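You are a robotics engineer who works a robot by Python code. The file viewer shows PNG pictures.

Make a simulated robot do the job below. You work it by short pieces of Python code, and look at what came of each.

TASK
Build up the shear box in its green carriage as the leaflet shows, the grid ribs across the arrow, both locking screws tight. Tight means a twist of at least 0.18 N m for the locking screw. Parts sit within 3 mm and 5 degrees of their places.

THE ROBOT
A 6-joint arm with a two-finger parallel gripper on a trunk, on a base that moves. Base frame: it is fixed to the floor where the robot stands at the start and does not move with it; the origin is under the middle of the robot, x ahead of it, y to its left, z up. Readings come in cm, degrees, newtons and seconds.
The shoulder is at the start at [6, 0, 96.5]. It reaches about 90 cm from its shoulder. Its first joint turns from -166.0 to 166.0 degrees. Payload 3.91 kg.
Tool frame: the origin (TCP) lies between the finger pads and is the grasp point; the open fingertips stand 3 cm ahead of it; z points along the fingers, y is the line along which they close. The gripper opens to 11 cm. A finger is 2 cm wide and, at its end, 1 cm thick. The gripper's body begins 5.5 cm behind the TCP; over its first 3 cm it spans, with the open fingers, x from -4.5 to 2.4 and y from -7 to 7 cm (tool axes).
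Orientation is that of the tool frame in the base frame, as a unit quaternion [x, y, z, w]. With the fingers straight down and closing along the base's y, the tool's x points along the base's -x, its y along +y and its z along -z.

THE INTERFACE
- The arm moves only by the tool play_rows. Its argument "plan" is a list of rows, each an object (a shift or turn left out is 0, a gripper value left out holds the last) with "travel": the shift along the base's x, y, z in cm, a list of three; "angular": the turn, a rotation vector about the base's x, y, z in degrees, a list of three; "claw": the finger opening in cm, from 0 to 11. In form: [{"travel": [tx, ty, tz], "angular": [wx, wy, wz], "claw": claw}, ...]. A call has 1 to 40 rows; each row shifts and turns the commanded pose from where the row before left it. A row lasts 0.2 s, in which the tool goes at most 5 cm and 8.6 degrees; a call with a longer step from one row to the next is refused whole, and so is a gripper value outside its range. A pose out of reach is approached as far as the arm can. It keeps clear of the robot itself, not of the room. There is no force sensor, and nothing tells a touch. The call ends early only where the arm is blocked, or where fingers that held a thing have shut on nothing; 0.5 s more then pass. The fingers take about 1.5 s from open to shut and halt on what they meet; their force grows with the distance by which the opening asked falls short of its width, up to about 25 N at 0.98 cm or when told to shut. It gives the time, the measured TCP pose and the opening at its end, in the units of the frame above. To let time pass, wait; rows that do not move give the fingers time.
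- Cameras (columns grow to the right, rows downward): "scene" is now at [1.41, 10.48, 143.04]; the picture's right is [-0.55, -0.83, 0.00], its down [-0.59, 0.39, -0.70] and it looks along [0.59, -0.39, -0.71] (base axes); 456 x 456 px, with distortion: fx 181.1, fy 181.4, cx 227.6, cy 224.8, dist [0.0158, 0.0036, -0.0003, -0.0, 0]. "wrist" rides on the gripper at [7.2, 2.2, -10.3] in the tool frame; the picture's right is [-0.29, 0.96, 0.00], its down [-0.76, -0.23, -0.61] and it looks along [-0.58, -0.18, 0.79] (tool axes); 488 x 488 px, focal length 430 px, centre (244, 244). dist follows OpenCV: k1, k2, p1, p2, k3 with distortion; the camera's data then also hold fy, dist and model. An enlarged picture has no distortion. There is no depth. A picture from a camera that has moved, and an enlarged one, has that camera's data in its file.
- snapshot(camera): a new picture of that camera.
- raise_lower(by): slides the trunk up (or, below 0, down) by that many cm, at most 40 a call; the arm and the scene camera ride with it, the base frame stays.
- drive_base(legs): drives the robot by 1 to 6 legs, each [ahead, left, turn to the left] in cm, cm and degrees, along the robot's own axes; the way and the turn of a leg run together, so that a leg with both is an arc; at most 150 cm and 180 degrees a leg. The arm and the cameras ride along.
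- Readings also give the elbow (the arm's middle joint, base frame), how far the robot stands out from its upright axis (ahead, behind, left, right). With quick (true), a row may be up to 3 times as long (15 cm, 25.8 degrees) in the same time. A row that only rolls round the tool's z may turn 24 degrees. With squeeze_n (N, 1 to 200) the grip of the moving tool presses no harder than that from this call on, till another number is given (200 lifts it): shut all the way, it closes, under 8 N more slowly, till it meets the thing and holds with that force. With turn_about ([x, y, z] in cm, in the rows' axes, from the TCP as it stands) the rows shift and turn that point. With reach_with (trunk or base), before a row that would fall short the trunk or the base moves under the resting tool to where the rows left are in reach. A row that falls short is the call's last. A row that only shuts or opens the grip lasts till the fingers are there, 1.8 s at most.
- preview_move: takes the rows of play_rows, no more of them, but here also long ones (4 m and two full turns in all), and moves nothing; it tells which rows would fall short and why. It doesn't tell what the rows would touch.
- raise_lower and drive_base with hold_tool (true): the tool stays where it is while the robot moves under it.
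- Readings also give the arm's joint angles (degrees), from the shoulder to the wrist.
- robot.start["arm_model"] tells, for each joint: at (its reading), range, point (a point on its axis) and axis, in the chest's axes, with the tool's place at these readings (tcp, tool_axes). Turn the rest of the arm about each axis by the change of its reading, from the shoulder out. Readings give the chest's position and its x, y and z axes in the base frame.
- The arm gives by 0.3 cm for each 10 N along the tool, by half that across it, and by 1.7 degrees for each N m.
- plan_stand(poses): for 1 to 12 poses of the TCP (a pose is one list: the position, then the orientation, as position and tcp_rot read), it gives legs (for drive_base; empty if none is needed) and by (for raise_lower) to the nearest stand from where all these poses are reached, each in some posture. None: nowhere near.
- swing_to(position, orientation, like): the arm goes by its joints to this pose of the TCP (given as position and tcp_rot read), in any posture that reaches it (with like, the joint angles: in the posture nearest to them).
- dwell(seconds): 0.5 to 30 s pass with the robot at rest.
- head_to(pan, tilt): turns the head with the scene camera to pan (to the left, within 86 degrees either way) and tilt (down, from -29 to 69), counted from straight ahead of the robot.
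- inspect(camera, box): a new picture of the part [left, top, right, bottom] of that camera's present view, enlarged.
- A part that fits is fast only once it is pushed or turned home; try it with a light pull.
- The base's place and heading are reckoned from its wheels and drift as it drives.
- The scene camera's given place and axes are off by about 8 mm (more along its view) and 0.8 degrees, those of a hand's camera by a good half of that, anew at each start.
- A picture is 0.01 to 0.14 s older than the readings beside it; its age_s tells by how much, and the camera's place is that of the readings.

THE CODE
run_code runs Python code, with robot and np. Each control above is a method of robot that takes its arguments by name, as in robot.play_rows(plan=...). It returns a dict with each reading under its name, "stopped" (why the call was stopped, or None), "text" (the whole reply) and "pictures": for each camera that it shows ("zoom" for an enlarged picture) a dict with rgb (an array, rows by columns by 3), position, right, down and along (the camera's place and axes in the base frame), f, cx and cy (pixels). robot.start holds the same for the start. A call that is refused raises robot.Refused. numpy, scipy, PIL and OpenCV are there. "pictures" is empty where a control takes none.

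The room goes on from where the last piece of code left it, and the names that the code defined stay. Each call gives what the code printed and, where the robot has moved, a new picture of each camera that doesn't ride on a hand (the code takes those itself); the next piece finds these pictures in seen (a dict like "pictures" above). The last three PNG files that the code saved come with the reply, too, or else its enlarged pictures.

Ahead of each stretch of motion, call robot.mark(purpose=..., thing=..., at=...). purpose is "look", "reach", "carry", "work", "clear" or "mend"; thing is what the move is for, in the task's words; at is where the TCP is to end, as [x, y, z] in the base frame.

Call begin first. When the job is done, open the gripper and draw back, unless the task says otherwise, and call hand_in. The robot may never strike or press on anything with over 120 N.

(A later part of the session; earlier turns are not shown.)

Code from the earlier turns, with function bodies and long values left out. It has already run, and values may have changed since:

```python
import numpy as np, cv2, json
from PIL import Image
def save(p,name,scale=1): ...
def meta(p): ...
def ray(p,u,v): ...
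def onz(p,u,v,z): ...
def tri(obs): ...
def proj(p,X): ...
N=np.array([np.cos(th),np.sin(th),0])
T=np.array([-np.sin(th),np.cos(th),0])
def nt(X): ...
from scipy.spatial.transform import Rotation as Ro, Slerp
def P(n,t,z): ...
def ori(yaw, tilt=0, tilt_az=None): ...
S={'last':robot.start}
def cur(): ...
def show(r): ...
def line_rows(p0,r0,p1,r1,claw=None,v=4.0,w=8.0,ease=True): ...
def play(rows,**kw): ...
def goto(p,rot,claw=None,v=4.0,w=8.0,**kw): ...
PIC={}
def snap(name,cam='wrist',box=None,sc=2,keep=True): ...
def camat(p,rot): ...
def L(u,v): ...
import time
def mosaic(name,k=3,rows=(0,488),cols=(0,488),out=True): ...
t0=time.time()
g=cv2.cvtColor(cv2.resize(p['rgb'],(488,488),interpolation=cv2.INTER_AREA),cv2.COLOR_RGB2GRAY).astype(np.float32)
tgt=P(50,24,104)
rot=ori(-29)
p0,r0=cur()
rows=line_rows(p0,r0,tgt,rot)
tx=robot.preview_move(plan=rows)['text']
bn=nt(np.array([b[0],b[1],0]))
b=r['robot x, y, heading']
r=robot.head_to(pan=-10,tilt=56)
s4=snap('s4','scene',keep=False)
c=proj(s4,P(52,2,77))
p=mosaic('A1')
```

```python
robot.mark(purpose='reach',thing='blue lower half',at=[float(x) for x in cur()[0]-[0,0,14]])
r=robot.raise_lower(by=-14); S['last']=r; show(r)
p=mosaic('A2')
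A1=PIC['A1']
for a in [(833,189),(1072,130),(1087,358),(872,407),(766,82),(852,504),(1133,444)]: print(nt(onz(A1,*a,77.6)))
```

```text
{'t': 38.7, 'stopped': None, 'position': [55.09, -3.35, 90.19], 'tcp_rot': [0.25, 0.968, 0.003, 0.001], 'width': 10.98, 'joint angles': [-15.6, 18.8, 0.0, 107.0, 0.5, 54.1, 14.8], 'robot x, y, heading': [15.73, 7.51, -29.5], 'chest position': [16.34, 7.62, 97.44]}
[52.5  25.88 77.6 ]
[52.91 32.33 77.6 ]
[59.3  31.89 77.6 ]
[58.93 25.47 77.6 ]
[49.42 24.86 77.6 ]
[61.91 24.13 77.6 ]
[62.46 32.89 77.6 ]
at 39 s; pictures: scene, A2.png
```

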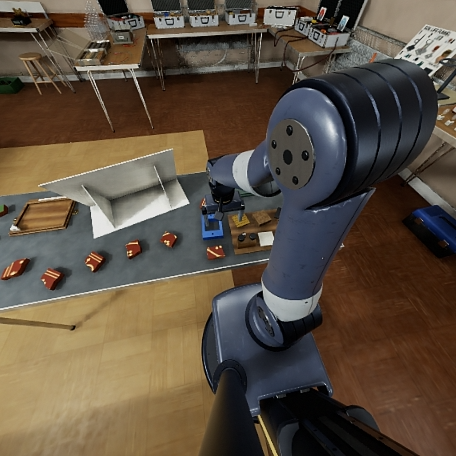

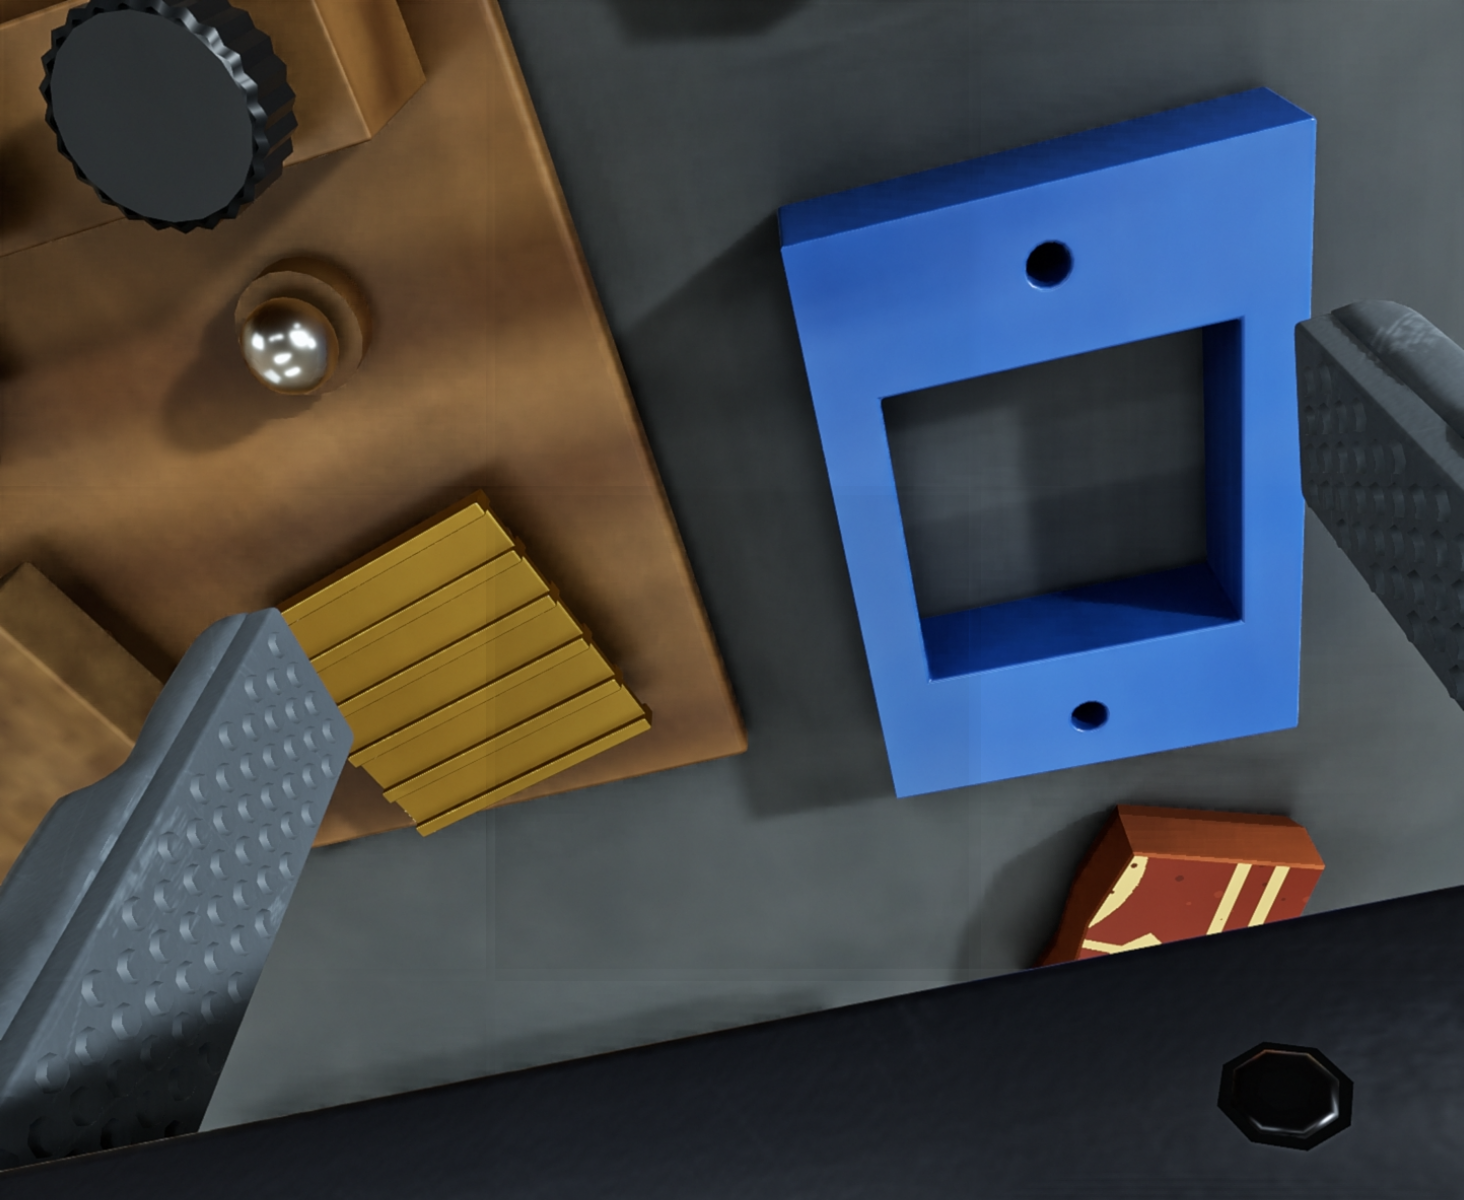

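```python
from scipy.optimize import least_squares
from scipy.ndimage import map_coordinates, gaussian_filter
W2N=np.array([N,T,[0,0,1.]])
Rs=[];Ps=[]
for k,p in PIC.items():
    if k in('w0','w1','L1','A1','A2'):
        Rt=Ro.from_quat(p['q']); Rs.append(Rt.inv()*Ro.from_matrix(np.array([p['right'],p['down'],p['along']]).T)); Ps.append(Rt.inv().apply(p['position']-p['tcp']))
np.set_printoptions(precision=3,suppress=True,linewidth=160)
print(np.array(Ps)); RC=Ro.concatenate(Rs).mean().as_matrix(); PC=np.mean(Ps,0); print(RC.T,PC)
def fitline(p,a,b,r=5,trim=0.06,mask=None,step=3,tol=0.7):
    if 'sm' not in p: p['sm']=[gaussian_filter(np.sqrt(p['rgb'][...,c].astype(np.float32)+12)*16,0.8) for c in range(3)]
    a=np.array(a,float);b=np.array(b,float);Ln=np.linalg.norm(b-a)
    if Ln<8: return None
    d=(b-a)/Ln;n=np.array([-d[1],d[0]])
    s=np.arange(trim*Ln,(1-trim)*Ln,min(step,Ln/15)); C=a+np.outer(s,d); H=p['rgb'].shape[0]
    ok=(C>r+2).all(1)&(C<H-r-2).all(1)
    if mask is not None: ok&=mask[np.clip(C[:,1].astype(int),0,H-1),np.clip(C[:,0].astype(int),0,H-1)]==0
    s=s[ok];C=C[ok]
    if len(s)<6: return None
    o=np.arange(-r-1,r+1.01,0.25); G=0
    for c in range(3):
        v=0
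        for e in(-1.2,0,1.2):
            Q=C[:,None,:]+o[None,:,None]*n+e*d
            v=v+map_coordinates(p['sm'][c],[Q[...,1]-0.5,Q[...,0]-0.5],order=1)/3
        G=G+(v[:,6:]-v[:,:-6])**2
    G=gaussian_filter(np.sqrt(G),(0,1.5));o=o[3:-3]
    # best straight line through the gradient map
    u=(s-s[0])/(s[-1]-s[0]); idx=np.arange(0,len(o),2); best=(-1,)
    Gc=np.minimum(G,np.median(G.max(1))*1.2)
    for i in idx:
        J=np.round(i+(idx[:,None]-i)*u[None,:]).astype(int); sc=Gc[np.arange(len(s))[None,:],J].sum(1); j=sc.argmax()
        if sc[j]>best[0]: best=(sc[j],J[j])
    J=best[1]; off=[];st=[]
    for i in range(len(s)):
        lo=max(J[i]-6,0);j=lo+G[i,lo:J[i]+7].argmax(); off.append(o[j]);st.append(G[i,j])
    off=np.array(off);st=np.array(st); g=(st>0.35*np.median(st))&(abs(off-o[J])<1.3)
    for it in range(4):
        if g.sum()<5: return None
        co=np.polyfit(s[g],off[g],1); e=off-np.polyval(co,s); g=(abs(e)<tol)&(st>0.35*np.median(st))
    if g.sum()<5: return None
    m,sd=s[g].mean(),s[g].std(); ss=np.array([m-sd,m+sd])
    return dict(uv=a+np.outer(ss,d)+np.outer(np.polyval(co,ss),n),n=int(g.sum()),frac=g.mean(),st=float(np.median(st[g])),rms=float(e[g].std()))
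def isect(l1,l2):
    h=lambda l:np.cross(np.r_[l['uv'][0],1],np.r_[l['uv'][1],1]); x=np.cross(h(l1),h(l2)); return x[:2]/x[2]
def quad(p,q,r=4,**kw):
    Ls=[fitline(p,q[i],q[(i+1)%len(q)],r,**kw) for i in range(len(q))]
    return np.array([isect(Ls[i-1],Ls[i]) for i in range(len(q))])
A2=PIC['A2']
qi1=quad(A1,[(833,189),(1072,130),(1087,358),(872,407)]); qi2=quad(A2,[(881,398),(1243,317),(1242,620),(930,681)])
qo1=quad(A1,[(766,82),(1109,-8),(1133,444),(852,504)]); qo2=quad(A2,[(781,248),(1316,118),(1298,726),(897,798)])
for q1,q2 in((qi1,qi2),(qo1,qo2)):
    X=[]
    for a,b in zip(q1,q2):
        x,e=tri([(A1,*a),(A2,*b)]);X.append(x);print(a,b,nt(x),e)
    print([np.linalg.norm(X[i]-X[i-1]).round(2) for i in range(4)])
ct={'position':PC,'right':RC[:,0],'down':RC[:,1],'along':RC[:,2],'f':1290,'cx':732,'cy':732}
for a in [(275,608),(353,737),(1296,323),(1303,497)]: print(onz(ct,*a,3))
snap('f1',box=[50,190,132,272]);snap('f2',box=[406,92,488,174]);
```

```text
[[  7.274   2.216 -10.251]
 [  7.08    1.95  -10.17 ]
 [  7.182   2.294 -10.302]
 [  7.189   2.273 -10.308]
 [  7.213   2.14  -10.34 ]]
[[-0.29   0.957 -0.001]
 [-0.76  -0.231 -0.607]
 [-0.581 -0.176  0.794]] [  7.188   2.175 -10.274]
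[832.961 189.923] [879.858 398.148] [52.299 25.82  78.441] [0.05, 0.05]
[1070.554  130.639] [1241.761  317.446] [52.687 32.115 78.467] [0.02, 0.02]
[1087.687  359.529] [1242.351  620.837] [58.854 31.682 78.732] [0.04, 0.04]
[872.979 407.691] [930.5   680.701] [58.454 25.448 78.734] [0.06, 0.06]
[np.float64(6.17), np.float64(6.31), np.float64(6.19), np.float64(6.25)]
[765.477  81.62 ] [780.074 247.377] [49.273 24.815 78.292] [0.05, 0.05]
[1107.884   -8.224] [1316.861  116.891] [49.799 33.473 78.351] [0.0, 0.0]
[1133.457  444.756] [1298.306  726.841] [61.833 32.625 78.843] [0.04, 0.04]
[851.551 504.932] [896.816 798.422] [61.297 24.101 78.806] [0.06, 0.06]
[np.float64(12.06), np.float64(8.68), np.float64(12.07), np.float64(8.54)]
[ 0.878 -5.488  3.   ]
[-1.173 -5.494  3.   ]
[0.903 6.425 3.   ]
[-1.194  6.429  3.   ]
at 39 s; pictures: f1.png, f2.png
```

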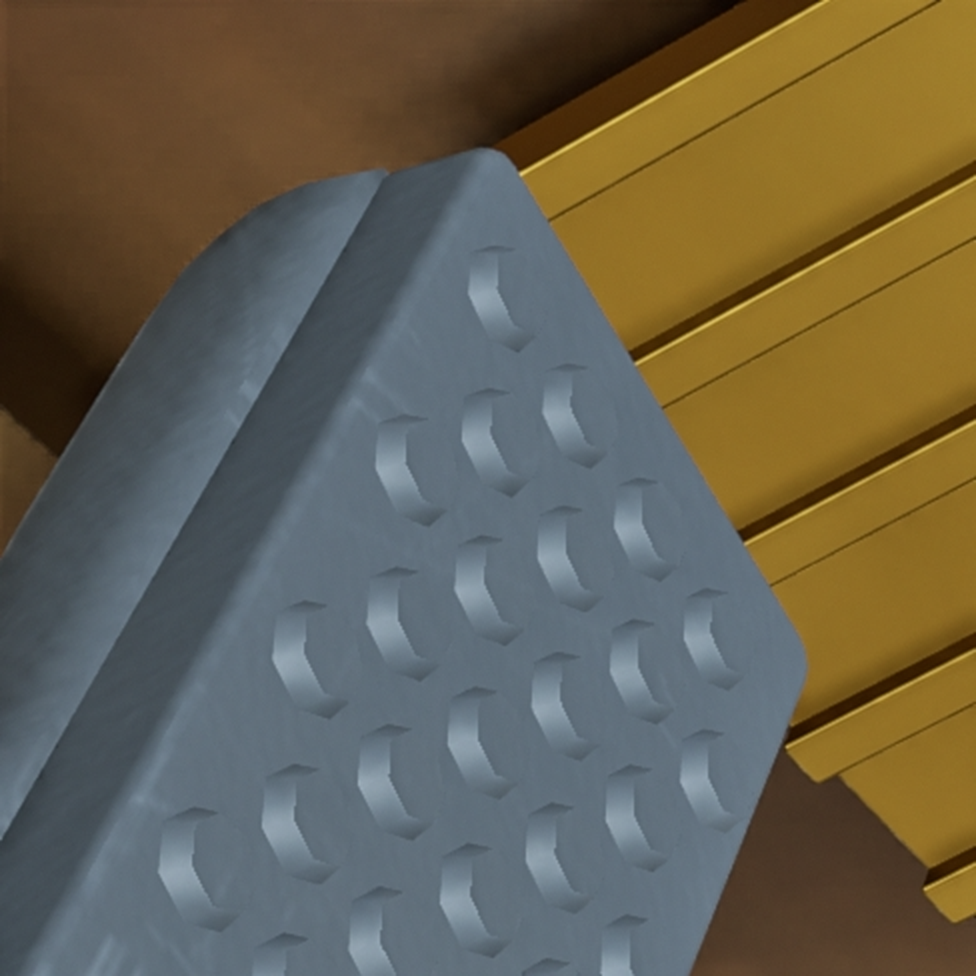

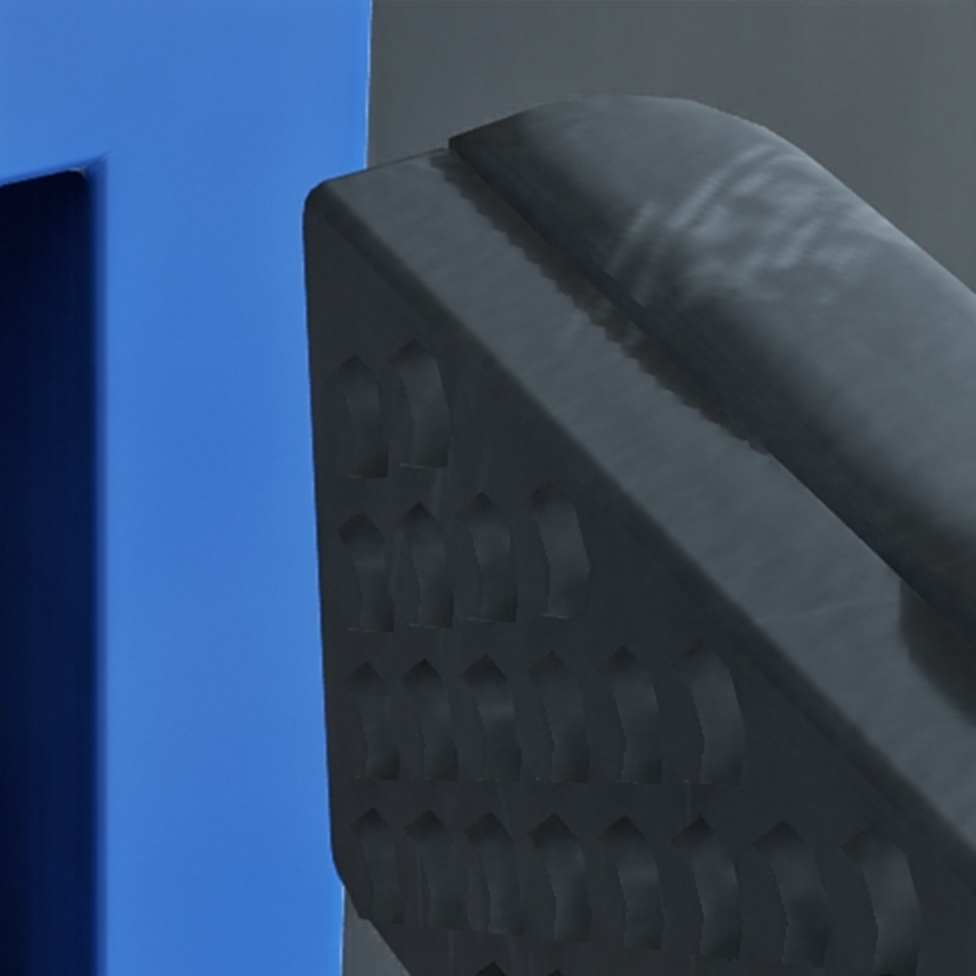

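```python
src=r'''
V={};PR={};OBS={}
def par(k,v,s,force=True):
    if force or k not in V: V[k]=float(v);PR[k]=(float(v),s)
def rv(a): return cv2.Rodrigues(np.radians(np.array(a,float)))[0]
def Rz(a):
    a=np.radians(a);c,s=np.cos(a),np.sin(a);return np.array([[c,-s,0],[s,c,0],[0,0,1.]])
def addpic(n,sp=0.08,sr=0.1,stand=None):
    p=PIC[n]; Rc=Ro.from_matrix(W2N@np.array([p['right'],p['down'],p['along']]).T).as_matrix()
    p['Rt']=Rc@RC.T; p['pt']=W2N@p['position']-p['Rt']@PC; p['stand']=stand or S['stand']
    for i in range(3): par(f'{n}.p{i}',0,sp);par(f'{n}.r{i}',0,sr)
    par(n+'.w',p['width'],0.03 if S.get('held') is None else 0.25)
def g3(k): return np.array([V[k+'0'],V[k+'1'],V[k+'2']])
def standT(s):
    c=np.array([70,10,78.]); R=rv(g3(s+'.r')); return R,c-R@c+g3(s+'.p')
def tool(n):
    p=PIC[n]; R,t=standT(p['stand']); return R@rv(g3(n+'.r'))@p['Rt'],R@(p['pt']+g3(n+'.p'))+t
def camtool(): return rv(g3('he.r'))@RC,PC+g3('he.p')
OBJ={}
def objT(o):
    d=OBJ[o]
    if d['kind']=='fing': return np.eye(3),np.zeros(3)
    R=rv([V[o+'.r0'],V[o+'.r1'],0])@Rz(V[o+'.r2'])
    if d['held']: return np.diag([-1.,1,-1])@R,np.diag([-1.,1,-1])@g3(o+'.p')
    return R,g3(o+'.p')
def camobj(n,o):
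    Rc,pc=camtool()
    if not OBJ[o]['held']:
        Rt,pt=tool(n);Rc,pc=Rt@Rc,pt+Rt@pc
    R,t=objT(o); return R.T@Rc,R.T@(pc-t)
def pj(n,Rc,pc,X):
    Y=(X-pc)@Rc;p=PIC[n];return Y[...,:2]/Y[...,2:]*p['f']*V['he.f']+p['cx']
def camN(n):
    Rc,pc=camtool();Rt,pt=tool(n);Rc,pc=Rt@Rc,pt+Rt@pc;p=PIC[n]
    return dict(position=pc,right=Rc[:,0],down=Rc[:,1],along=Rc[:,2],f=p['f']*V['he.f'],cx=p['cx'],cy=p['cy'])
DIRS=[(1,0),(0,1),(-1,0),(0,-1)]
def rect(a,b,z,x=0,y=0):
    c=np.array([[a,-b,0],[a,b,0],[-a,b,0],[-a,-b,0]])/2+[x,y,z]; return [(c[i],c[(i+1)%4]) for i in range(4)]
def circ(r,z,x=0,y=0,n=12):
    E=[]
    for i in range(n):
        a=2*np.pi*i/n;u=np.array([np.cos(a),np.sin(a),0]);t=np.array([-u[1],u[0],0]);c=u*r*0.99+[x,y,z];E.append((c-t*r*0.27,c+t*r*0.27))
    return E
def geom(o,n):
    d=OBJ[o];k=d['kind'];D=lambda s:V[d['dim']+'.'+s]
    if k=='fing':
        w=V[n+'.w']/2+V['F.g'];h=V['F.h'];E=[]
        for s in(-1,1): E+=[([h,s*w,3],[-h,s*w,3]),([-h,s*w,3],[-h-V['F.t']*3,s*w,0])]
        return np.array(E,float)
    if k=='box': return np.array(rect(D('a'),D('a'),0)+rect(D('a'),D('a'),-D('h')))
    if k=='pad': return np.array(rect(D('a'),D('a'),0)+rect(D('a'),D('a'),-D('h'))+circ(D('R'),D('H'))+circ(D('q'),D('H')))
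    if k=='frame': return np.array(rect(D('a'),D('b'),0)+rect(D('a'),D('b'),-D('h'))+rect(D('c'),D('c'),0)+rect(D('c'),D('c'),-D('h'))+circ(D('q'),0,D('d'))+circ(D('q'),0,-D('d')))
    if k=='carr': return np.array(rect(D('a')+2*D('w'),D('b')+2*D('w'),0)+rect(D('a')+2*D('w'),D('b')+2*D('w'),-D('h'))+rect(D('a'),D('b'),0)+rect(D('a'),D('b'),-D('h'))+rect(D('A'),D('B'),-D('h'),0,D('y'))+rect(D('A'),D('B'),-D('h')-D('H'),0,D('y'))+rect(D('la'),D('lb'),-D('h')+0.03,0,D('ly')))
TYPES={'box':['ot']*4+['ob']*4,'pad':['ot']*4+['ob']*4+['ot']*12+['it']*12,'frame':['ot']*4+['ob']*4+['it']*4+['ib']*4+['it']*24,'carr':['ot']*4+['ob']*4+['it']*4+['ib']*4+['ot']*4+['ob']*4+['fl']*4,'fing':['fl']*4}
def solids(o,n):
    d=OBJ[o];k=d['kind'];D=lambda s:V[d['dim']+'.'+s]
    if k=='fing':
        w=V[n+'.w']/2+V['F.g'];B=[]
        for s in(-1,1): B+=[((-1.05,min(s*w,s*(w+1.1)),-6),(1.05,max(s*w,s*(w+1.1)),3.06)),((-1.05,min(s*w,s*(w+1.6)),-6),(1.05,max(s*w,s*(w+1.6)),0.5))]
        return B
    if k=='box': a=D('a')/2;return [((-a,-a,-D('h')),(a,a,0))]
    if k=='pad': a=D('a')/2;R=D('R')*0.9;return [((-a,-a,-D('h')),(a,a,0)),((-R,-R,0),(R,R,D('H')))]
    if k=='frame': a,b,c,e=D('a')/2,D('b')/2,D('c')/2,D('c')/2
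    if k=='carr': c,e=D('a')/2,D('b')/2;a,b=c+D('w'),e+D('w')
    h=D('h');B=[((-a,-b,-h),(-c,b,0)),((c,-b,-h),(a,b,0)),((-a,-b,-h),(a,-e,0)),((-a,e,-h),(a,b,0))]
    return B+d.get('extra',[])
def hidden(n,o,X,occ):
    Rc,pc=camobj(n,o);Y=(X-pc)@Rc;uv=pj(n,Rc,pc,X)*1464/(2*PIC[n]['cx'])
    h=(uv[:,1]>1165-uv[:,0]*0.197)|(uv.min(1)<4)|(uv.max(1)>1460)|(Y[:,2]<1)
    for q in occ:
        Rq,pq=camobj(n,q);Dv=Y@Rq.T;m=-0.02 if q==o else 0.05
        if q==o and o=='F': continue
        for lo,hi in solids(q,n):
            t1=(np.array(lo)-m-pq)/Dv;t2=(np.array(hi)+m-pq)/Dv;ta=np.minimum(t1,t2).max(1);tb=np.maximum(t1,t2).min(1)
            h|=(ta<tb)&(ta<(1 if q==o else 0.993))&(ta>0)
    return h
def observe(n,o,r=5,occ=(),only=None,skip=()):
    E=geom(o,n);Rc,pc=camobj(n,o);out=[];occ=set(occ)|{o,'F'}
    for i,(ty,(A,B)) in enumerate(zip(TYPES[OBJ[o]['kind']],E)):
        if (only is not None and i not in only) or i in skip: continue
        d=B-A;nrm=np.array([d[1],-d[0],0]);fac=(pc-A)@nrm/(np.linalg.norm(nrm)+1e-9)/np.linalg.norm(pc-A)
        if ty[0]=='i': fac=-fac
        if ty[1]=='b' and fac<0.15: continue
        sg=0.35 if ty=='fl' or (ty[1]=='t' and fac<0) else 1.0
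        s=np.linspace(0,1,41);X=A+np.outer(s,d);v=~hidden(n,o,X,occ)
        best=(0,0);st=None
        for j,x in enumerate(np.r_[v,False]):
            if x and st is None: st=j
            if not x and st is not None:
                if j-st>best[1]-best[0]: best=(st,j)
                st=None
        if best[1]-best[0]<5: continue
        a,b=pj(n,Rc,pc,X[[best[0],best[1]-1]]);l=fitline(PIC[n],a,b,r)
        if l and l['frac']>0.55 and l['st']>2.5: out.append((i,l['uv'],sg*(2.5 if np.linalg.norm(a-b)<40 else 1)))
    OBS[(n,o)]=out;return [x[0] for x in out]
def res(n,o):
    ob=OBS[(n,o)];Rc,pc=camobj(n,o);U=pj(n,Rc,pc,geom(o,n)[[x[0] for x in ob]]);d=U[:,1]-U[:,0];d/=np.linalg.norm(d,axis=1)[:,None]
    M=np.array([x[1] for x in ob])-U[:,:1];e=M[...,0]*d[:,None,1]-M[...,1]*d[:,None,0]
    return (e/np.array([x[2] for x in ob])[:,None]).ravel()
SD={}
def solve(free=None,it=8,keys=None,quiet=False):
    ks=[k for k in V if free is None or k.split('.')[0] in free];ix={k:i for i,k in enumerate(ks)}
    grp={}
    for k in ks: grp.setdefault(k.split('.')[0],[]).append(k)
    for t in range(it):
        H=np.diag([1/PR[k][1]**2 for k in ks]);g=np.array([(V[k]-PR[k][0])/PR[k][1]**2 for k in ks]);al=[]
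        for (n,o),ob in OBS.items():
            if not ob or (keys and (n,o) not in keys): continue
            kk=[k for q in dict.fromkeys([n,o,OBJ[o]['dim'],'he',PIC[n]['stand']]) for k in grp.get(q,[])]
            if not kk: continue
            r0=res(n,o);J=[]
            for k in kk:
                V[k]+=1e-4;J.append((res(n,o)-r0)/1e-4);V[k]-=1e-4
            J=np.array(J).T;c=2.0 if t>=2 else max(2.0,3*np.median(abs(r0)));w=1/(1+(r0/c)**2);ii=[ix[k] for k in kk]
            H[np.ix_(ii,ii)]+=J.T@(J*w[:,None]);g[ii]+=J.T@(w*r0);al+=list(r0)
        dx=np.linalg.solve(H,-g)
        for k,x in zip(ks,dx): V[k]+=x
    for k,s in zip(ks,np.sqrt(np.diag(np.linalg.inv(H)))): SD[k]=s
    if not quiet: print('n',len(al),'median',np.median(np.abs(al)).round(2),'out',int((np.abs(al)>4).sum()))
def pv(*gs):
    for q in gs: print(q,' '.join(f"{k.split('.')[1]}={V[k]:.3f}({SD.get(k,0):.2f})" for k in V if k.split('.')[0]==q))
def addobj(o,kind,dim,p,yaw,held=False,sp=2,sz=None,st=0.05,sy=10):
    OBJ[o]=dict(kind=kind,dim=dim,held=held)
    for i in range(3): par(f'{o}.p{i}',p[i],sz if(i==2 and sz) else sp)
    par(o+'.r0',0,st);par(o+'.r1',0,st);par(o+'.r2',yaw,sy)
def adddim(d,**kw):
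    for k,v in kw.items(): par(d+'.'+k,*(v if isinstance(v,tuple) else (v,0.3)))
def addstand(s,sp,sy,sz,st):
    for i in range(3): par(f'{s}.p{i}',0,sp if i<2 else sz);par(f'{s}.r{i}',0,st if i<2 else sy)
    S['stand']=s
def clicks(n,o,q,base=0,r=4):
    # corners (in picture order) of the rectangle whose edges are base..base+3
    Rc,pc=camobj(n,o);U=pj(n,Rc,pc,geom(o,n)[base:base+4]).mean(1);q=np.array(q,float);out=OBS.setdefault((n,o),[]);U=U-U.mean(0)+q.mean(0)
    for i in range(4):
        a,b=q[i],q[(i+1)%4];j=base+np.linalg.norm(U-(a+b)/2,axis=1).argmin();l=fitline(PIC[n],a,b,r)
        out[:]=[x for x in out if x[0]!=j];out.append((j,l['uv'],0.7) if l and l['frac']>0.5 else (j,np.array([a,b]),2.0))
def initq(n,q,z):
    c=camN(n);X=np.array([onz(c,*a,z) for a in q]);d=(X[1]-X[0])+(X[2]-X[3])
    print('sides',[round(float(np.linalg.norm(X[i]-X[i-1])),2) for i in(1,2,3,0)],X.mean(0),np.degrees(np.arctan2(d[1],d[0])).round(2))
    return X.mean(0),np.degrees(np.arctan2(d[1],d[0]))
def overlay(n,objs,fn='ov.png',box=None,sc=1):
    im=PIC[n]['rgb'];box=box or (0,0,im.shape[1],int(im.shape[0]*0.8))
    im=cv2.resize(im[box[1]:box[3],box[0]:box[2]],None,fx=sc,fy=sc,interpolation=cv2.INTER_CUBIC).copy()
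    f=lambda u:tuple(int(round(x*16)) for x in (u-box[:2])*sc-0.5)
    for o in objs:
        Rc,pc=camobj(n,o)
        for A,B in geom(o,n):
            X=A+np.outer(np.linspace(0,1,max(2,int(np.linalg.norm(B-A)*4))),B-A)
            for u in pj(n,Rc,pc,X)[~hidden(n,o,X,set(objs)|{'F'})]: cv2.circle(im,f(u),20,(255,0,255),-1,cv2.LINE_AA,4)
        for i,uv,s in OBS.get((n,o),[]):
            for u in uv: cv2.circle(im,f(u),56,(0,255,0),1,cv2.LINE_AA,4)
    Image.fromarray(im).save(fn)
'''
exec(src)
for i,v in enumerate([-0.43,-0.6,1.05]): par(f'he.p{i}',v,1.0);par(f'he.r{i}',0,0.5)
par('he.f',1,0.01); addstand('S1',1e-3,1e-3,1e-3,0.05)
OBJ['F']=dict(kind='fing',dim='F',held=True); adddim('F',g=(0,0.03),h=(0.98,0.1),t=(0,0.02))
for n in('A1','A2'): addpic(n); print(observe(n,'F',8))
c,y=initq('A1',[qi1[i] for i in(0,3,2,1)],77.5)
adddim('Bd',a=12.2,b=8.6,c=6.2,h=2.4,d=4.6,q=0.35); addobj('B0','frame','Bd',c,y)
clicks('A1','B0',qi1,8);clicks('A2','B0',qi2,8);clicks('A1','B0',qo1,0);clicks('A2','B0',qo2,0)
solve(); pv('he','F','B0','Bd','A1','A2')
for n in('A1','A2'): print(observe(n,'B0',6),observe(n,'F',4))
solve(); pv('he','F','B0','Bd','A1','A2')
overlay('A2',['B0','F'])
```

```text
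[0, 1, 2, 3]
[0, 1, 2, 3]
sides [6.28, 6.26, 6.28, 6.26] [56.021 28.215 77.5  ] -3.39
Traceback (most recent call last):
  File "code18", line 161, in <module>
    adddim('Bd',a=12.2,b=8.6,c=6.2,h=2.4,d=4.6,q=0.35); addobj('B0','frame','Bd',c,y)
    ~~~~~~^^^^^^^^^^^^^^^^^^^^^^^^^^^^^^^^^^^^^^^^^^^^
TypeError: adddim() got multiple values for argument 'd'
at 39 s; pictures: none, as the robot has not moved
```

```python
def adddim(d_,**kw):
    for k,v in kw.items(): par(d_+'.'+k,*(v if isinstance(v,tuple) else (v,0.3)))
adddim('Bd',a=12.2,b=8.6,c=6.2,h=2.4,d=4.6,q=0.35); addobj('B0','frame','Bd',c,y)
clicks('A1','B0',qi1,8);clicks('A2','B0',qi2,8);clicks('A1','B0',qo1,0);clicks('A2','B0',qo2,0)
solve(); pv('he','F','B0','Bd','A1','A2')
for n in('A1','A2'): print(observe(n,'B0',6),observe(n,'F',4))
solve(); pv('he','F','B0','Bd','A1','A2')
overlay('A2',['B0','F'])
Image.fromarray(A1['rgb'][690:1080,330:930]).resize((1500,975),Image.LANCZOS).save('a.png')
```

```text
n 48 median 0.34 out 0
he p0=-0.533(0.13) r0=0.398(0.10) p1=-0.476(0.03) r1=0.404(0.17) p2=0.965(0.10) r2=0.221(0.08) f=1.000(0.01)
F g=-0.000(0.03) h=0.980(0.10) t=-0.001(0.01)
B0 p0=55.740(0.17) p1=27.996(0.07) p2=77.901(0.25) r0=-0.003(0.05) r1=-0.005(0.05) r2=-3.670(0.12)
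Bd a=12.061(0.10) b=8.474(0.07) c=6.187(0.05) h=2.400(0.30) d=4.600(0.30) q=0.350(0.30)
A1 p0=-0.000(0.07) r0=0.009(0.09) p1=0.000(0.06) r1=-0.002(0.09) p2=0.016(0.08) r2=-0.021(0.09) w=10.982(0.02)
A2 p0=0.001(0.07) r0=0.003(0.09) p1=0.000(0.06) r1=0.024(0.09) p2=-0.016(0.08) r2=0.021(0.09) w=10.978(0.02)
[0, 1, 2, 3, 6, 8, 9, 10, 11, 12, 13, 29, 30, 31, 35, 36, 37] [0, 1, 2, 3]
[0, 1, 2, 3, 6, 8, 9, 10, 11, 12, 13, 16, 17, 18, 21, 22, 23, 24, 27, 28, 29, 30, 31, 32, 33, 34, 35, 36, 37, 38, 39] [0, 1, 2, 3]
n 112 median 0.43 out 0
he p0=-0.560(0.12) r0=0.383(0.10) p1=-0.487(0.03) r1=0.442(0.13) p2=0.987(0.09) r2=0.202(0.08) f=0.998(0.01)
F g=-0.000(0.03) h=0.979(0.10) t=0.000(0.00)
B0 p0=55.710(0.16) p1=28.014(0.07) p2=77.915(0.24) r0=-0.011(0.05) r1=-0.008(0.05) r2=-3.664(0.11)
Bd a=12.069(0.10) b=8.479(0.07) c=6.182(0.05) h=2.344(0.03) d=4.723(0.04) q=0.346(0.00)
A1 p0=0.014(0.06) r0=0.026(0.09) p1=-0.005(0.06) r1=0.004(0.09) p2=0.013(0.08) r2=-0.038(0.08) w=10.982(0.02)
A2 p0=-0.014(0.06) r0=0.016(0.09) p1=0.005(0.06) r1=0.023(0.09) p2=-0.014(0.08) r2=0.038(0.08) w=10.978(0.02)
at 39 s; pictures: ov.png, a.png
```

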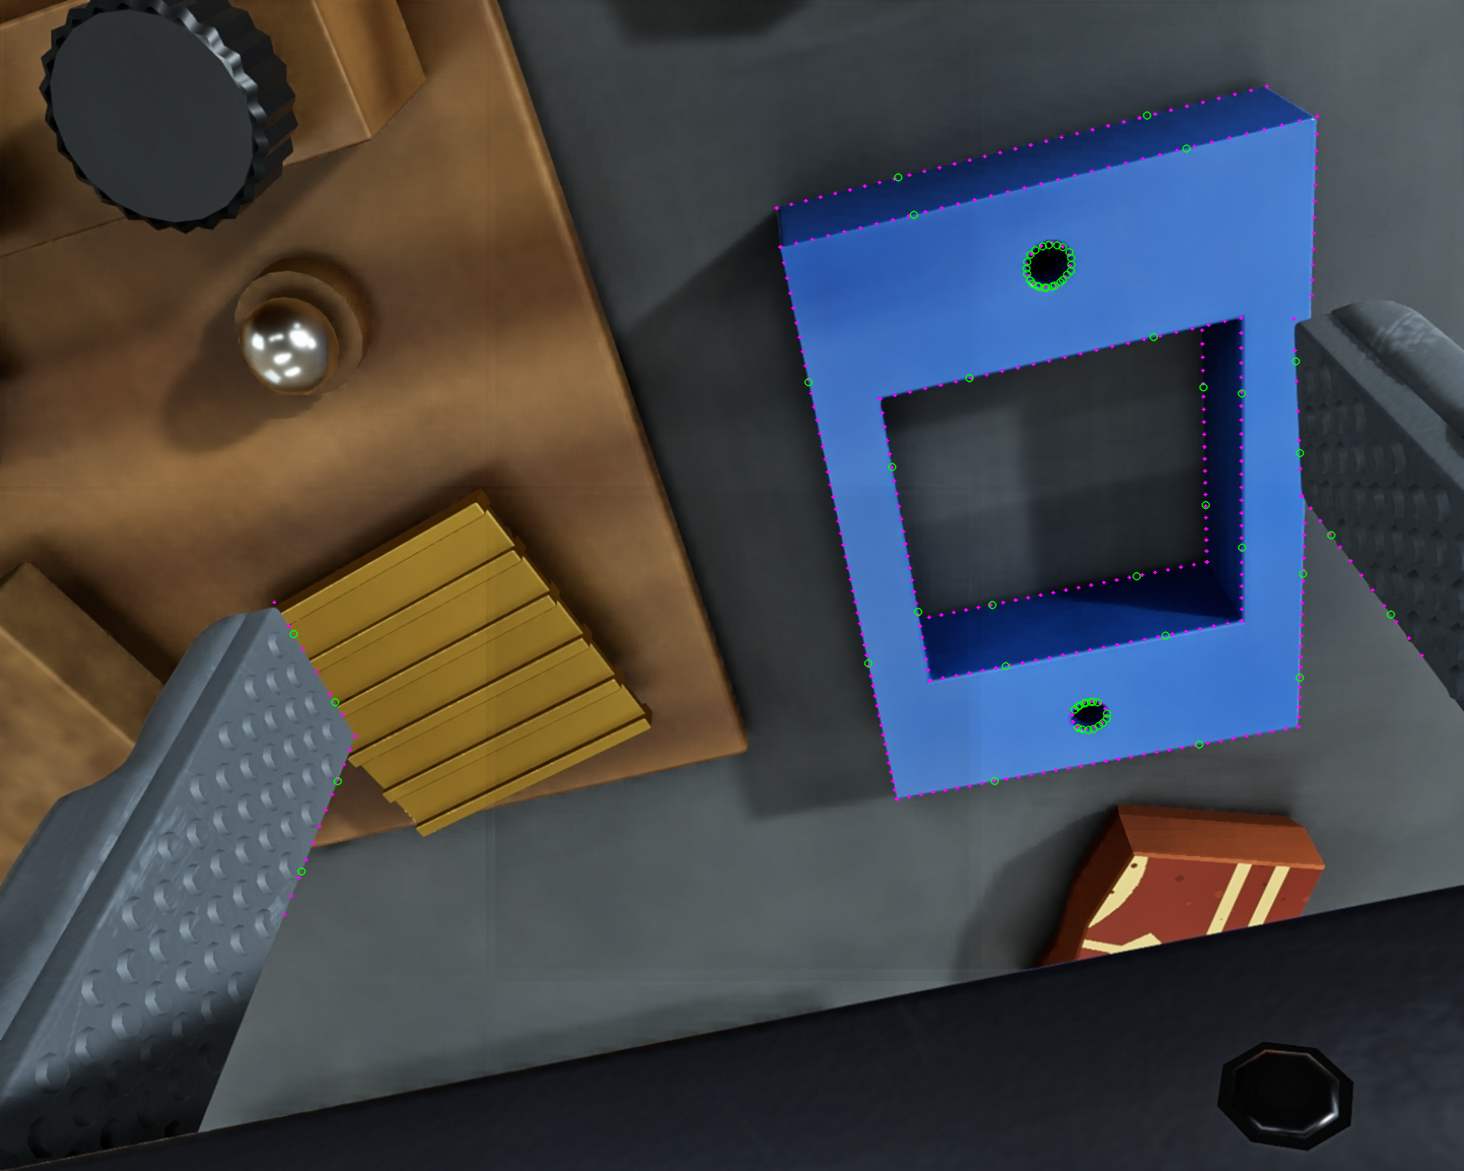

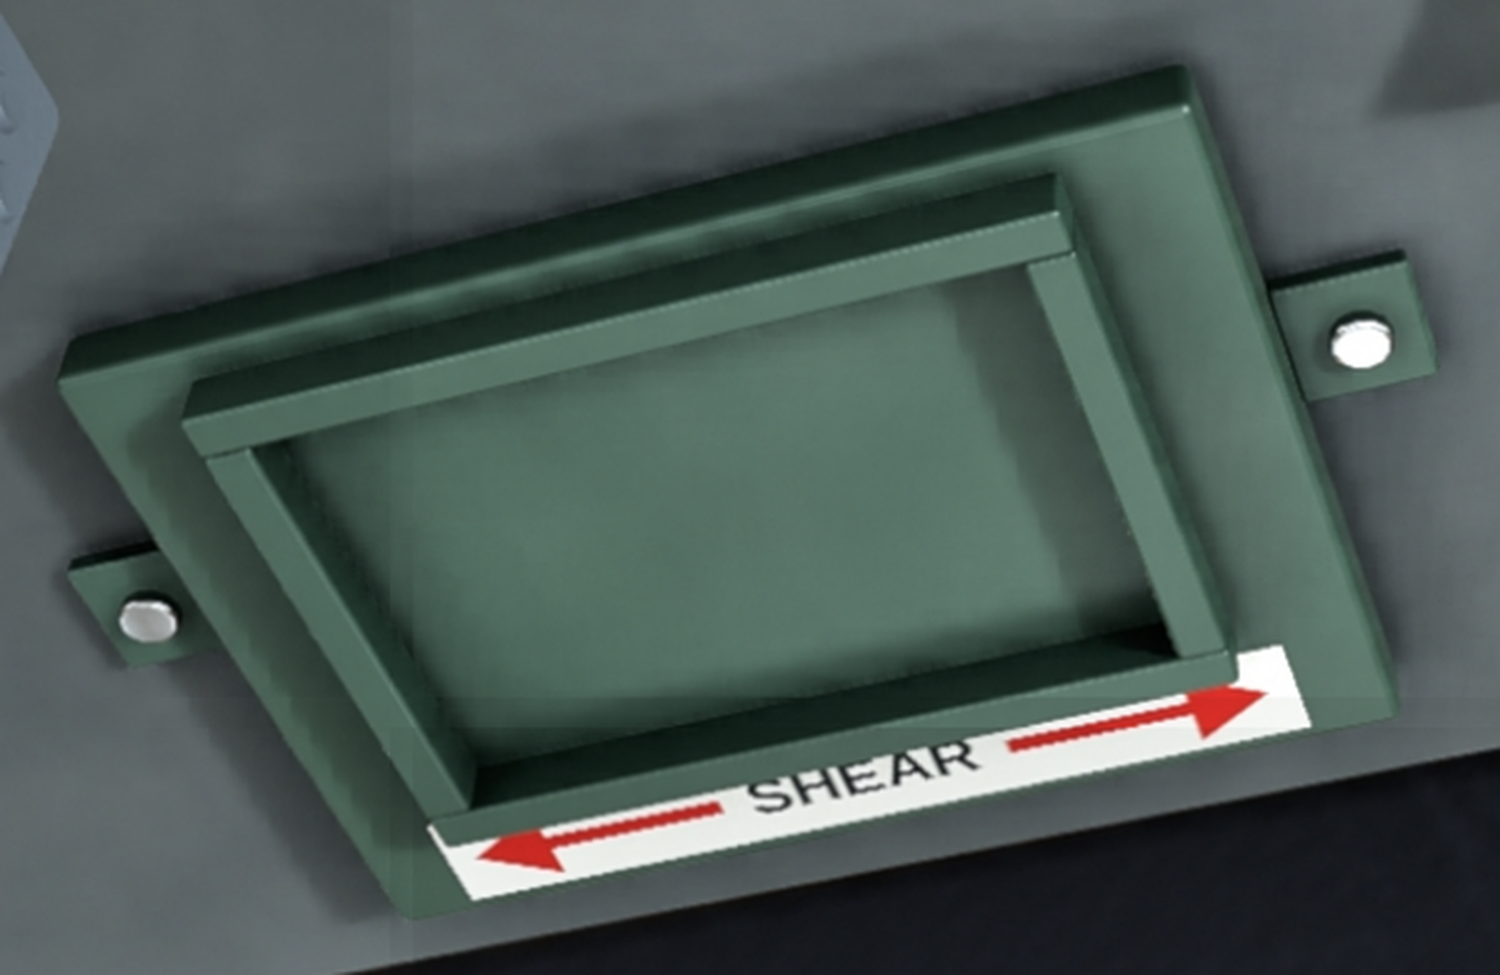

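```python
f=lambda q:[(330+a/2.5,690+b/2.5) for a,b in q]
ci=f([(247,449),(1027,265),(1180,660),(470,809)]); co=f([(183,424),(1058,210),(1239,680),(450,846)]); cp=f([(58,383),(1188,108),(1397,714),(410,920)])
c,y=initq('A1',ci,77.6); initq('A1',co,77.6); initq('A1',cp,76.75)
print([onz(camN('A1'),*a,76.78) for a in f([(474,899),(1311,725),(1283,646)])])
g1=[(390,378),(561,268),(676,441),(511,535)]; sm=[(78,451),(228,341),(374,508),(230,602)]
cg,yg=initq('A1',g1,77.9); cs,ys=initq('A1',sm,78.2)
def Rn(yaw,tx=0,ty=0): return Ro.from_matrix(W2N.T@rv([tx,ty,0])@Rz(yaw)@np.diag([-1.,1,-1]))
def yawof(R): return np.degrees(np.arctan2(-R[1,0],-R[0,0]))
def curN():
    p,R=cur(); return W2N@R.as_matrix(),W2N@p
def path_rows(start,pts,yaw,claw=None,v=3.6,rad=3.0,v0=0.9,v1=0.7,acc=0.9,rot=(0.0,1.0),clawat=0.0,tilt=(0,0),wmax=8.3):
    R0_,p0=start; W=[np.array(p0,float)]+[np.array(x,float) for x in pts]; D=[W[0]]
    for i in range(1,len(W)-1):
        a=W[i-1]-W[i];b=W[i+1]-W[i];la,lb=np.linalg.norm(a),np.linalg.norm(b)
        A=W[i]+a/la*min(rad,la*0.5);B=W[i]+b/lb*min(rad,lb*0.5)
        D+=[(1-t)**2*A+2*t*(1-t)*W[i]+t*t*B for t in np.linspace(0,1,12)]
    D=np.array(D+[W[-1]]); s=np.r_[0,np.cumsum(np.linalg.norm(np.diff(D,axis=0),axis=1))]; Lt=max(s[-1],1e-6)
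    y0=yawof(R0_); t0=Ro.from_matrix(R0_@(Rz(y0)@np.diag([-1.,1,-1])).T).as_rotvec(degrees=True); t1=np.r_[tilt,0]
    ra,rb=rot if rot!=(0.0,1.0) else (0,0); rb=Lt-rb
    g=np.linspace(0,Lt,400); fr=np.clip((g-ra)/(rb-ra),0,1)
    vel=np.minimum(v,np.minimum(np.sqrt(v0**2+2*acc*g),np.sqrt(v1**2+2*acc*(Lt-g))))
    dt=np.maximum(np.diff(g)/vel[1:],np.diff(fr)*abs(yaw-y0)/wmax); tt=np.r_[0,np.cumsum(dt)]; n=int(np.ceil(tt[-1]))
    sk=np.interp(np.linspace(0,tt[-1],n+1),tt,g); fk=np.interp(sk,g,fr); Pk=np.array([np.interp(sk,s,D[:,i]) for i in range(3)]).T
    Rk=[rv(t0*(1-x)+t1*x)@Rz(y0+(yaw-y0)*x) for x in fk]; rows=[]
    for i in range(n):
        row={'travel':[float(x) for x in W2N.T@(Pk[i+1]-Pk[i])],'angular':[float(x) for x in W2N.T@Ro.from_matrix(Rk[i+1]@Rk[i].T).as_rotvec(degrees=True)]}
        if claw is not None and sk[i]>=clawat: row['claw']=float(claw)
        rows.append(row)
    return rows
def show(r):
    R=W2N@Ro.from_quat(r['tcp_rot']).as_matrix()
    print('t',r['t'],'stop',r['stopped'],'NT',W2N@np.array(r['position']),'yaw %.2f'%yawof(R),'z',np.degrees(R[:2,2]).round(2),'w',r['width'],r['joint angles'])
def mark(pu,th,at): robot.mark(purpose=pu,thing=th,at=[float(x) for x in W2N.T@np.array(at,float)])
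def go(pts,yaw,start=None,pk={},**kw):
    rows=path_rows(start or curN(),pts,yaw,**kw); tx=robot.preview_move(plan=rows)['text']
    assert tx.startswith('every'),tx
    print('to',np.array(pts[-1]),round(yaw,2),len(rows),'rows'); return play(rows,**pk)
def pose(n):
    R,p=tool(n); print(n,'tool',p,'yaw %.2f'%yawof(R),'z',np.degrees(R[:2,2]).round(2),'| raw',PIC[n]['pt'],'read',W2N@PIC[n]['tcp'])
b=g3('B0.p'); mark('reach','blue lower half',b+[0,0,1.8])
go([b+[0,0,7.5],b+[0,0,4.6]],V['B0.r2'])
mosaic('A3',out=False); addpic('A3'); print(observe('A3','F',4),observe('A3','B0',22,only=range(12)))
solve(); print(observe('A3','B0',5)); solve(); pv('he','F','B0','Bd','A1','A2','A3'); pose('A3'); overlay('A3',['B0','F'])
```

```text
sides [12.38, 8.59, 12.28, 8.56] [76.055 10.544 77.6  ] 89.93
sides [13.8, 10.16, 13.76, 10.08] [76.028 10.574 77.6  ] 90.22
sides [17.9, 13.21, 17.84, 13.27] [76.955 10.655 76.75 ] 90.12
[array([83.379,  3.08 , 76.78 ]), array([83.346, 18.174, 76.78 ]), array([81.379, 18.189, 76.78 ])]
sides [6.03, 5.87, 6.07, 5.85] [55.791 15.299 77.9  ] 103.9
sides [6.17, 6.09, 6.13, 6.13] [55.036  5.769 78.2  ] 105.5
to [55.71  28.014 82.515] -3.66 6 rows
t 41.0 stop None NT [55.541 27.759 82.49 ] yaw -3.73 z [-0.19  0.31] w 10.98 [-19.3, 36.2, 0.0, 97.9, 0.4, 45.9, 22.2]
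[0, 1, 2, 3] [0, 1, 2, 3, 8, 9, 10, 11]
n 136 median 0.39 out 0
[0, 1, 2, 3, 8, 9, 10, 11, 12, 15, 16, 17, 18, 19, 20, 21, 22, 23, 24, 25, 26, 27, 28, 29, 30, 31, 32, 33, 34, 35, 36, 37, 38, 39]
n 188 median 0.35 out 0
he p0=-0.542(0.12) r0=0.412(0.07) p1=-0.478(0.02) r1=0.346(0.10) p2=1.002(0.08) r2=0.223(0.06) f=0.998(0.00)
F g=0.000(0.03) h=0.977(0.10) t=-0.000(0.00)
B0 p0=55.738(0.13) p1=27.997(0.05) p2=77.922(0.14) r0=-0.012(0.05) r1=-0.004(0.05) r2=-3.673(0.08)
Bd a=12.074(0.06) b=8.477(0.04) c=6.185(0.03) h=2.350(0.02) d=4.734(0.02) q=0.359(0.00)
A1 p0=0.009(0.06) r0=0.027(0.09) p1=-0.015(0.06) r1=0.013(0.09) p2=0.009(0.07) r2=-0.017(0.07) w=10.983(0.02)
A2 p0=-0.011(0.05) r0=0.017(0.08) p1=-0.007(0.05) r1=0.012(0.08) p2=-0.019(0.05) r2=0.030(0.07) w=10.979(0.02)
A3 p0=0.002(0.06) r0=-0.007(0.08) p1=0.023(0.05) r1=-0.011(0.08) p2=0.009(0.07) r2=-0.016(0.07) w=10.978(0.02)
A3 tool [55.553 27.944 82.382] yaw -3.70 z [-0.1   0.33] | raw [55.551 27.922 82.368] read [55.541 27.759 82.49 ]
at 41 s; pictures: scene, ov.png
```

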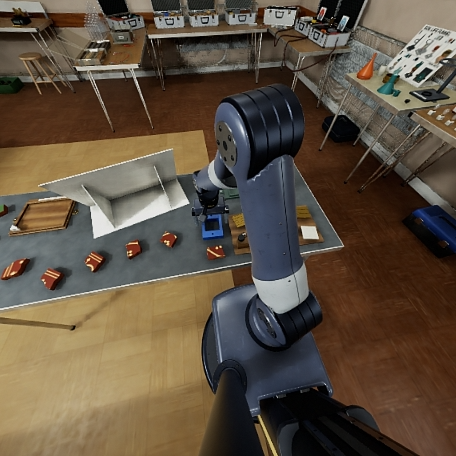

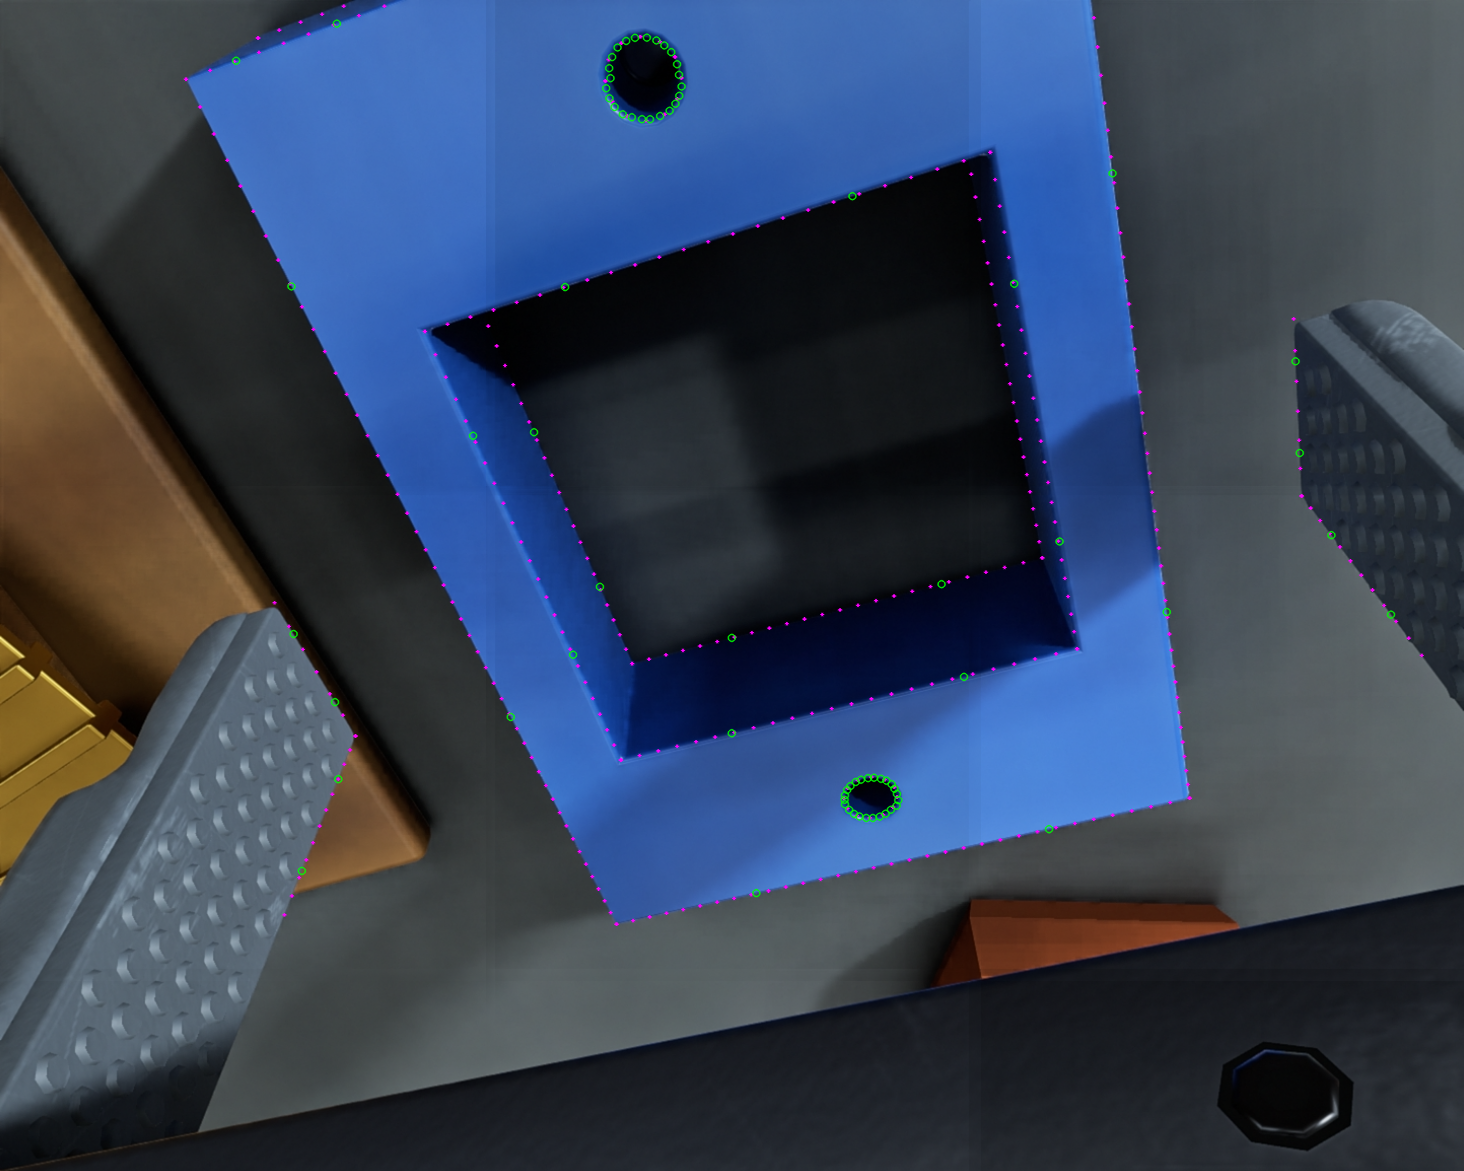

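```python
def addpic(n,sp=0.04,sr=0.06,stand=None):
    p=PIC[n]; Rc=Ro.from_matrix(W2N@np.array([p['right'],p['down'],p['along']]).T).as_matrix()
    p['Rt']=Rc@RC.T; p['pt']=W2N@p['position']-p['Rt']@PC; p['stand']=stand or S['stand']
    for i in range(3): par(f'{n}.p{i}',0,sp);par(f'{n}.r{i}',0,sr)
    par(n+'.w',p['width'],0.03 if S.get('held') is None else 0.25)
def now(pr=True):
    p=robot.snapshot(camera='wrist')['pictures']['wrist']; Rc=Ro.from_matrix(W2N@np.array([p['right'],p['down'],p['along']]).T).as_matrix()
    R=Rc@RC.T; t=W2N@p['position']-R@PC
    if pr: print('  now',t,'yaw %.2f'%yawof(R),'z',np.degrees(R[:2,2]).round(2))
    return R,t
b=g3('B0.p')
go([b+[0,0,1.8]],V['B0.r2'],start=now()); now()
play([{'claw':7.2}]); now(); S['held']='B1'
mosaic('A4',out=False); addpic('A4')
def hold(o,src,n):
    R,p=tool(n); Ro_,po=objT(src); F=np.diag([-1.,1,-1]); Rr=F@R.T@Ro_
    addobj(o,OBJ[src]['kind'],OBJ[src]['dim'],F@R.T@(po-p),np.degrees(np.arctan2(Rr[1,0],Rr[0,0])),held=True,sp=0.5,st=1.0,sy=3)
hold('B1','B0','A4')
print(observe('A4','B1',14,only=range(12))); solve(); print(observe('A4','B1',4)); solve(); pv('he','B0','B1','Bd','A4'); overlay('A4',['B1','F'])
```

```text
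now [55.551 27.922 82.368] yaw -3.68 z [-0.11  0.33]
to [55.738 27.997 79.722] -3.67 3 rows
t 42.0 stop None NT [55.892 27.93  79.8  ] yaw -3.62 z [-0.29 -0.3 ] w 10.98 [-19.5, 39.9, 0.0, 97.8, -0.3, 42.5, 22.9]
  now [55.87  27.928 79.854] yaw -3.53 z [-0.22 -0.31]
t 42.8 stop None NT [55.849 27.906 79.85 ] yaw -3.62 z [-0.29 -0.3 ] w 8.39 [-19.5, 39.9, 0.0, 97.9, -0.2, 42.6, 22.8]
  now [55.821 27.904 79.901] yaw -3.53 z [-0.24 -0.31]
[0, 1, 2, 8, 9, 10, 11]
n 202 median 0.36 out 2
[1, 2, 3, 8, 9, 10, 11, 12, 15, 16, 17, 18, 19, 20, 21, 22, 23, 24, 25, 26, 27, 28, 29, 31, 32, 33, 34, 35, 36, 37, 38, 39]
n 252 median 0.32 out 0
he p0=-0.539(0.11) r0=0.414(0.07) p1=-0.478(0.02) r1=0.344(0.10) p2=1.005(0.08) r2=0.225(0.06) f=0.997(0.00)
B0 p0=55.736(0.13) p1=27.996(0.05) p2=77.920(0.14) r0=-0.012(0.05) r1=-0.003(0.05) r2=-3.673(0.08)
B1 p0=0.021(0.11) p1=-0.045(0.01) p2=-1.849(0.09) r0=0.147(0.12) r1=-0.336(0.12) r2=-0.070(0.06)
Bd a=12.075(0.06) b=8.477(0.04) c=6.188(0.03) h=2.355(0.02) d=4.735(0.02) q=0.359(0.00)
A4 p0=0.000(0.04) r0=0.000(0.06) p1=0.000(0.04) r1=0.000(0.06) p2=0.000(0.04) r2=0.000(0.06) w=8.390(0.25)
at 43 s; pictures: scene, ov.png
```

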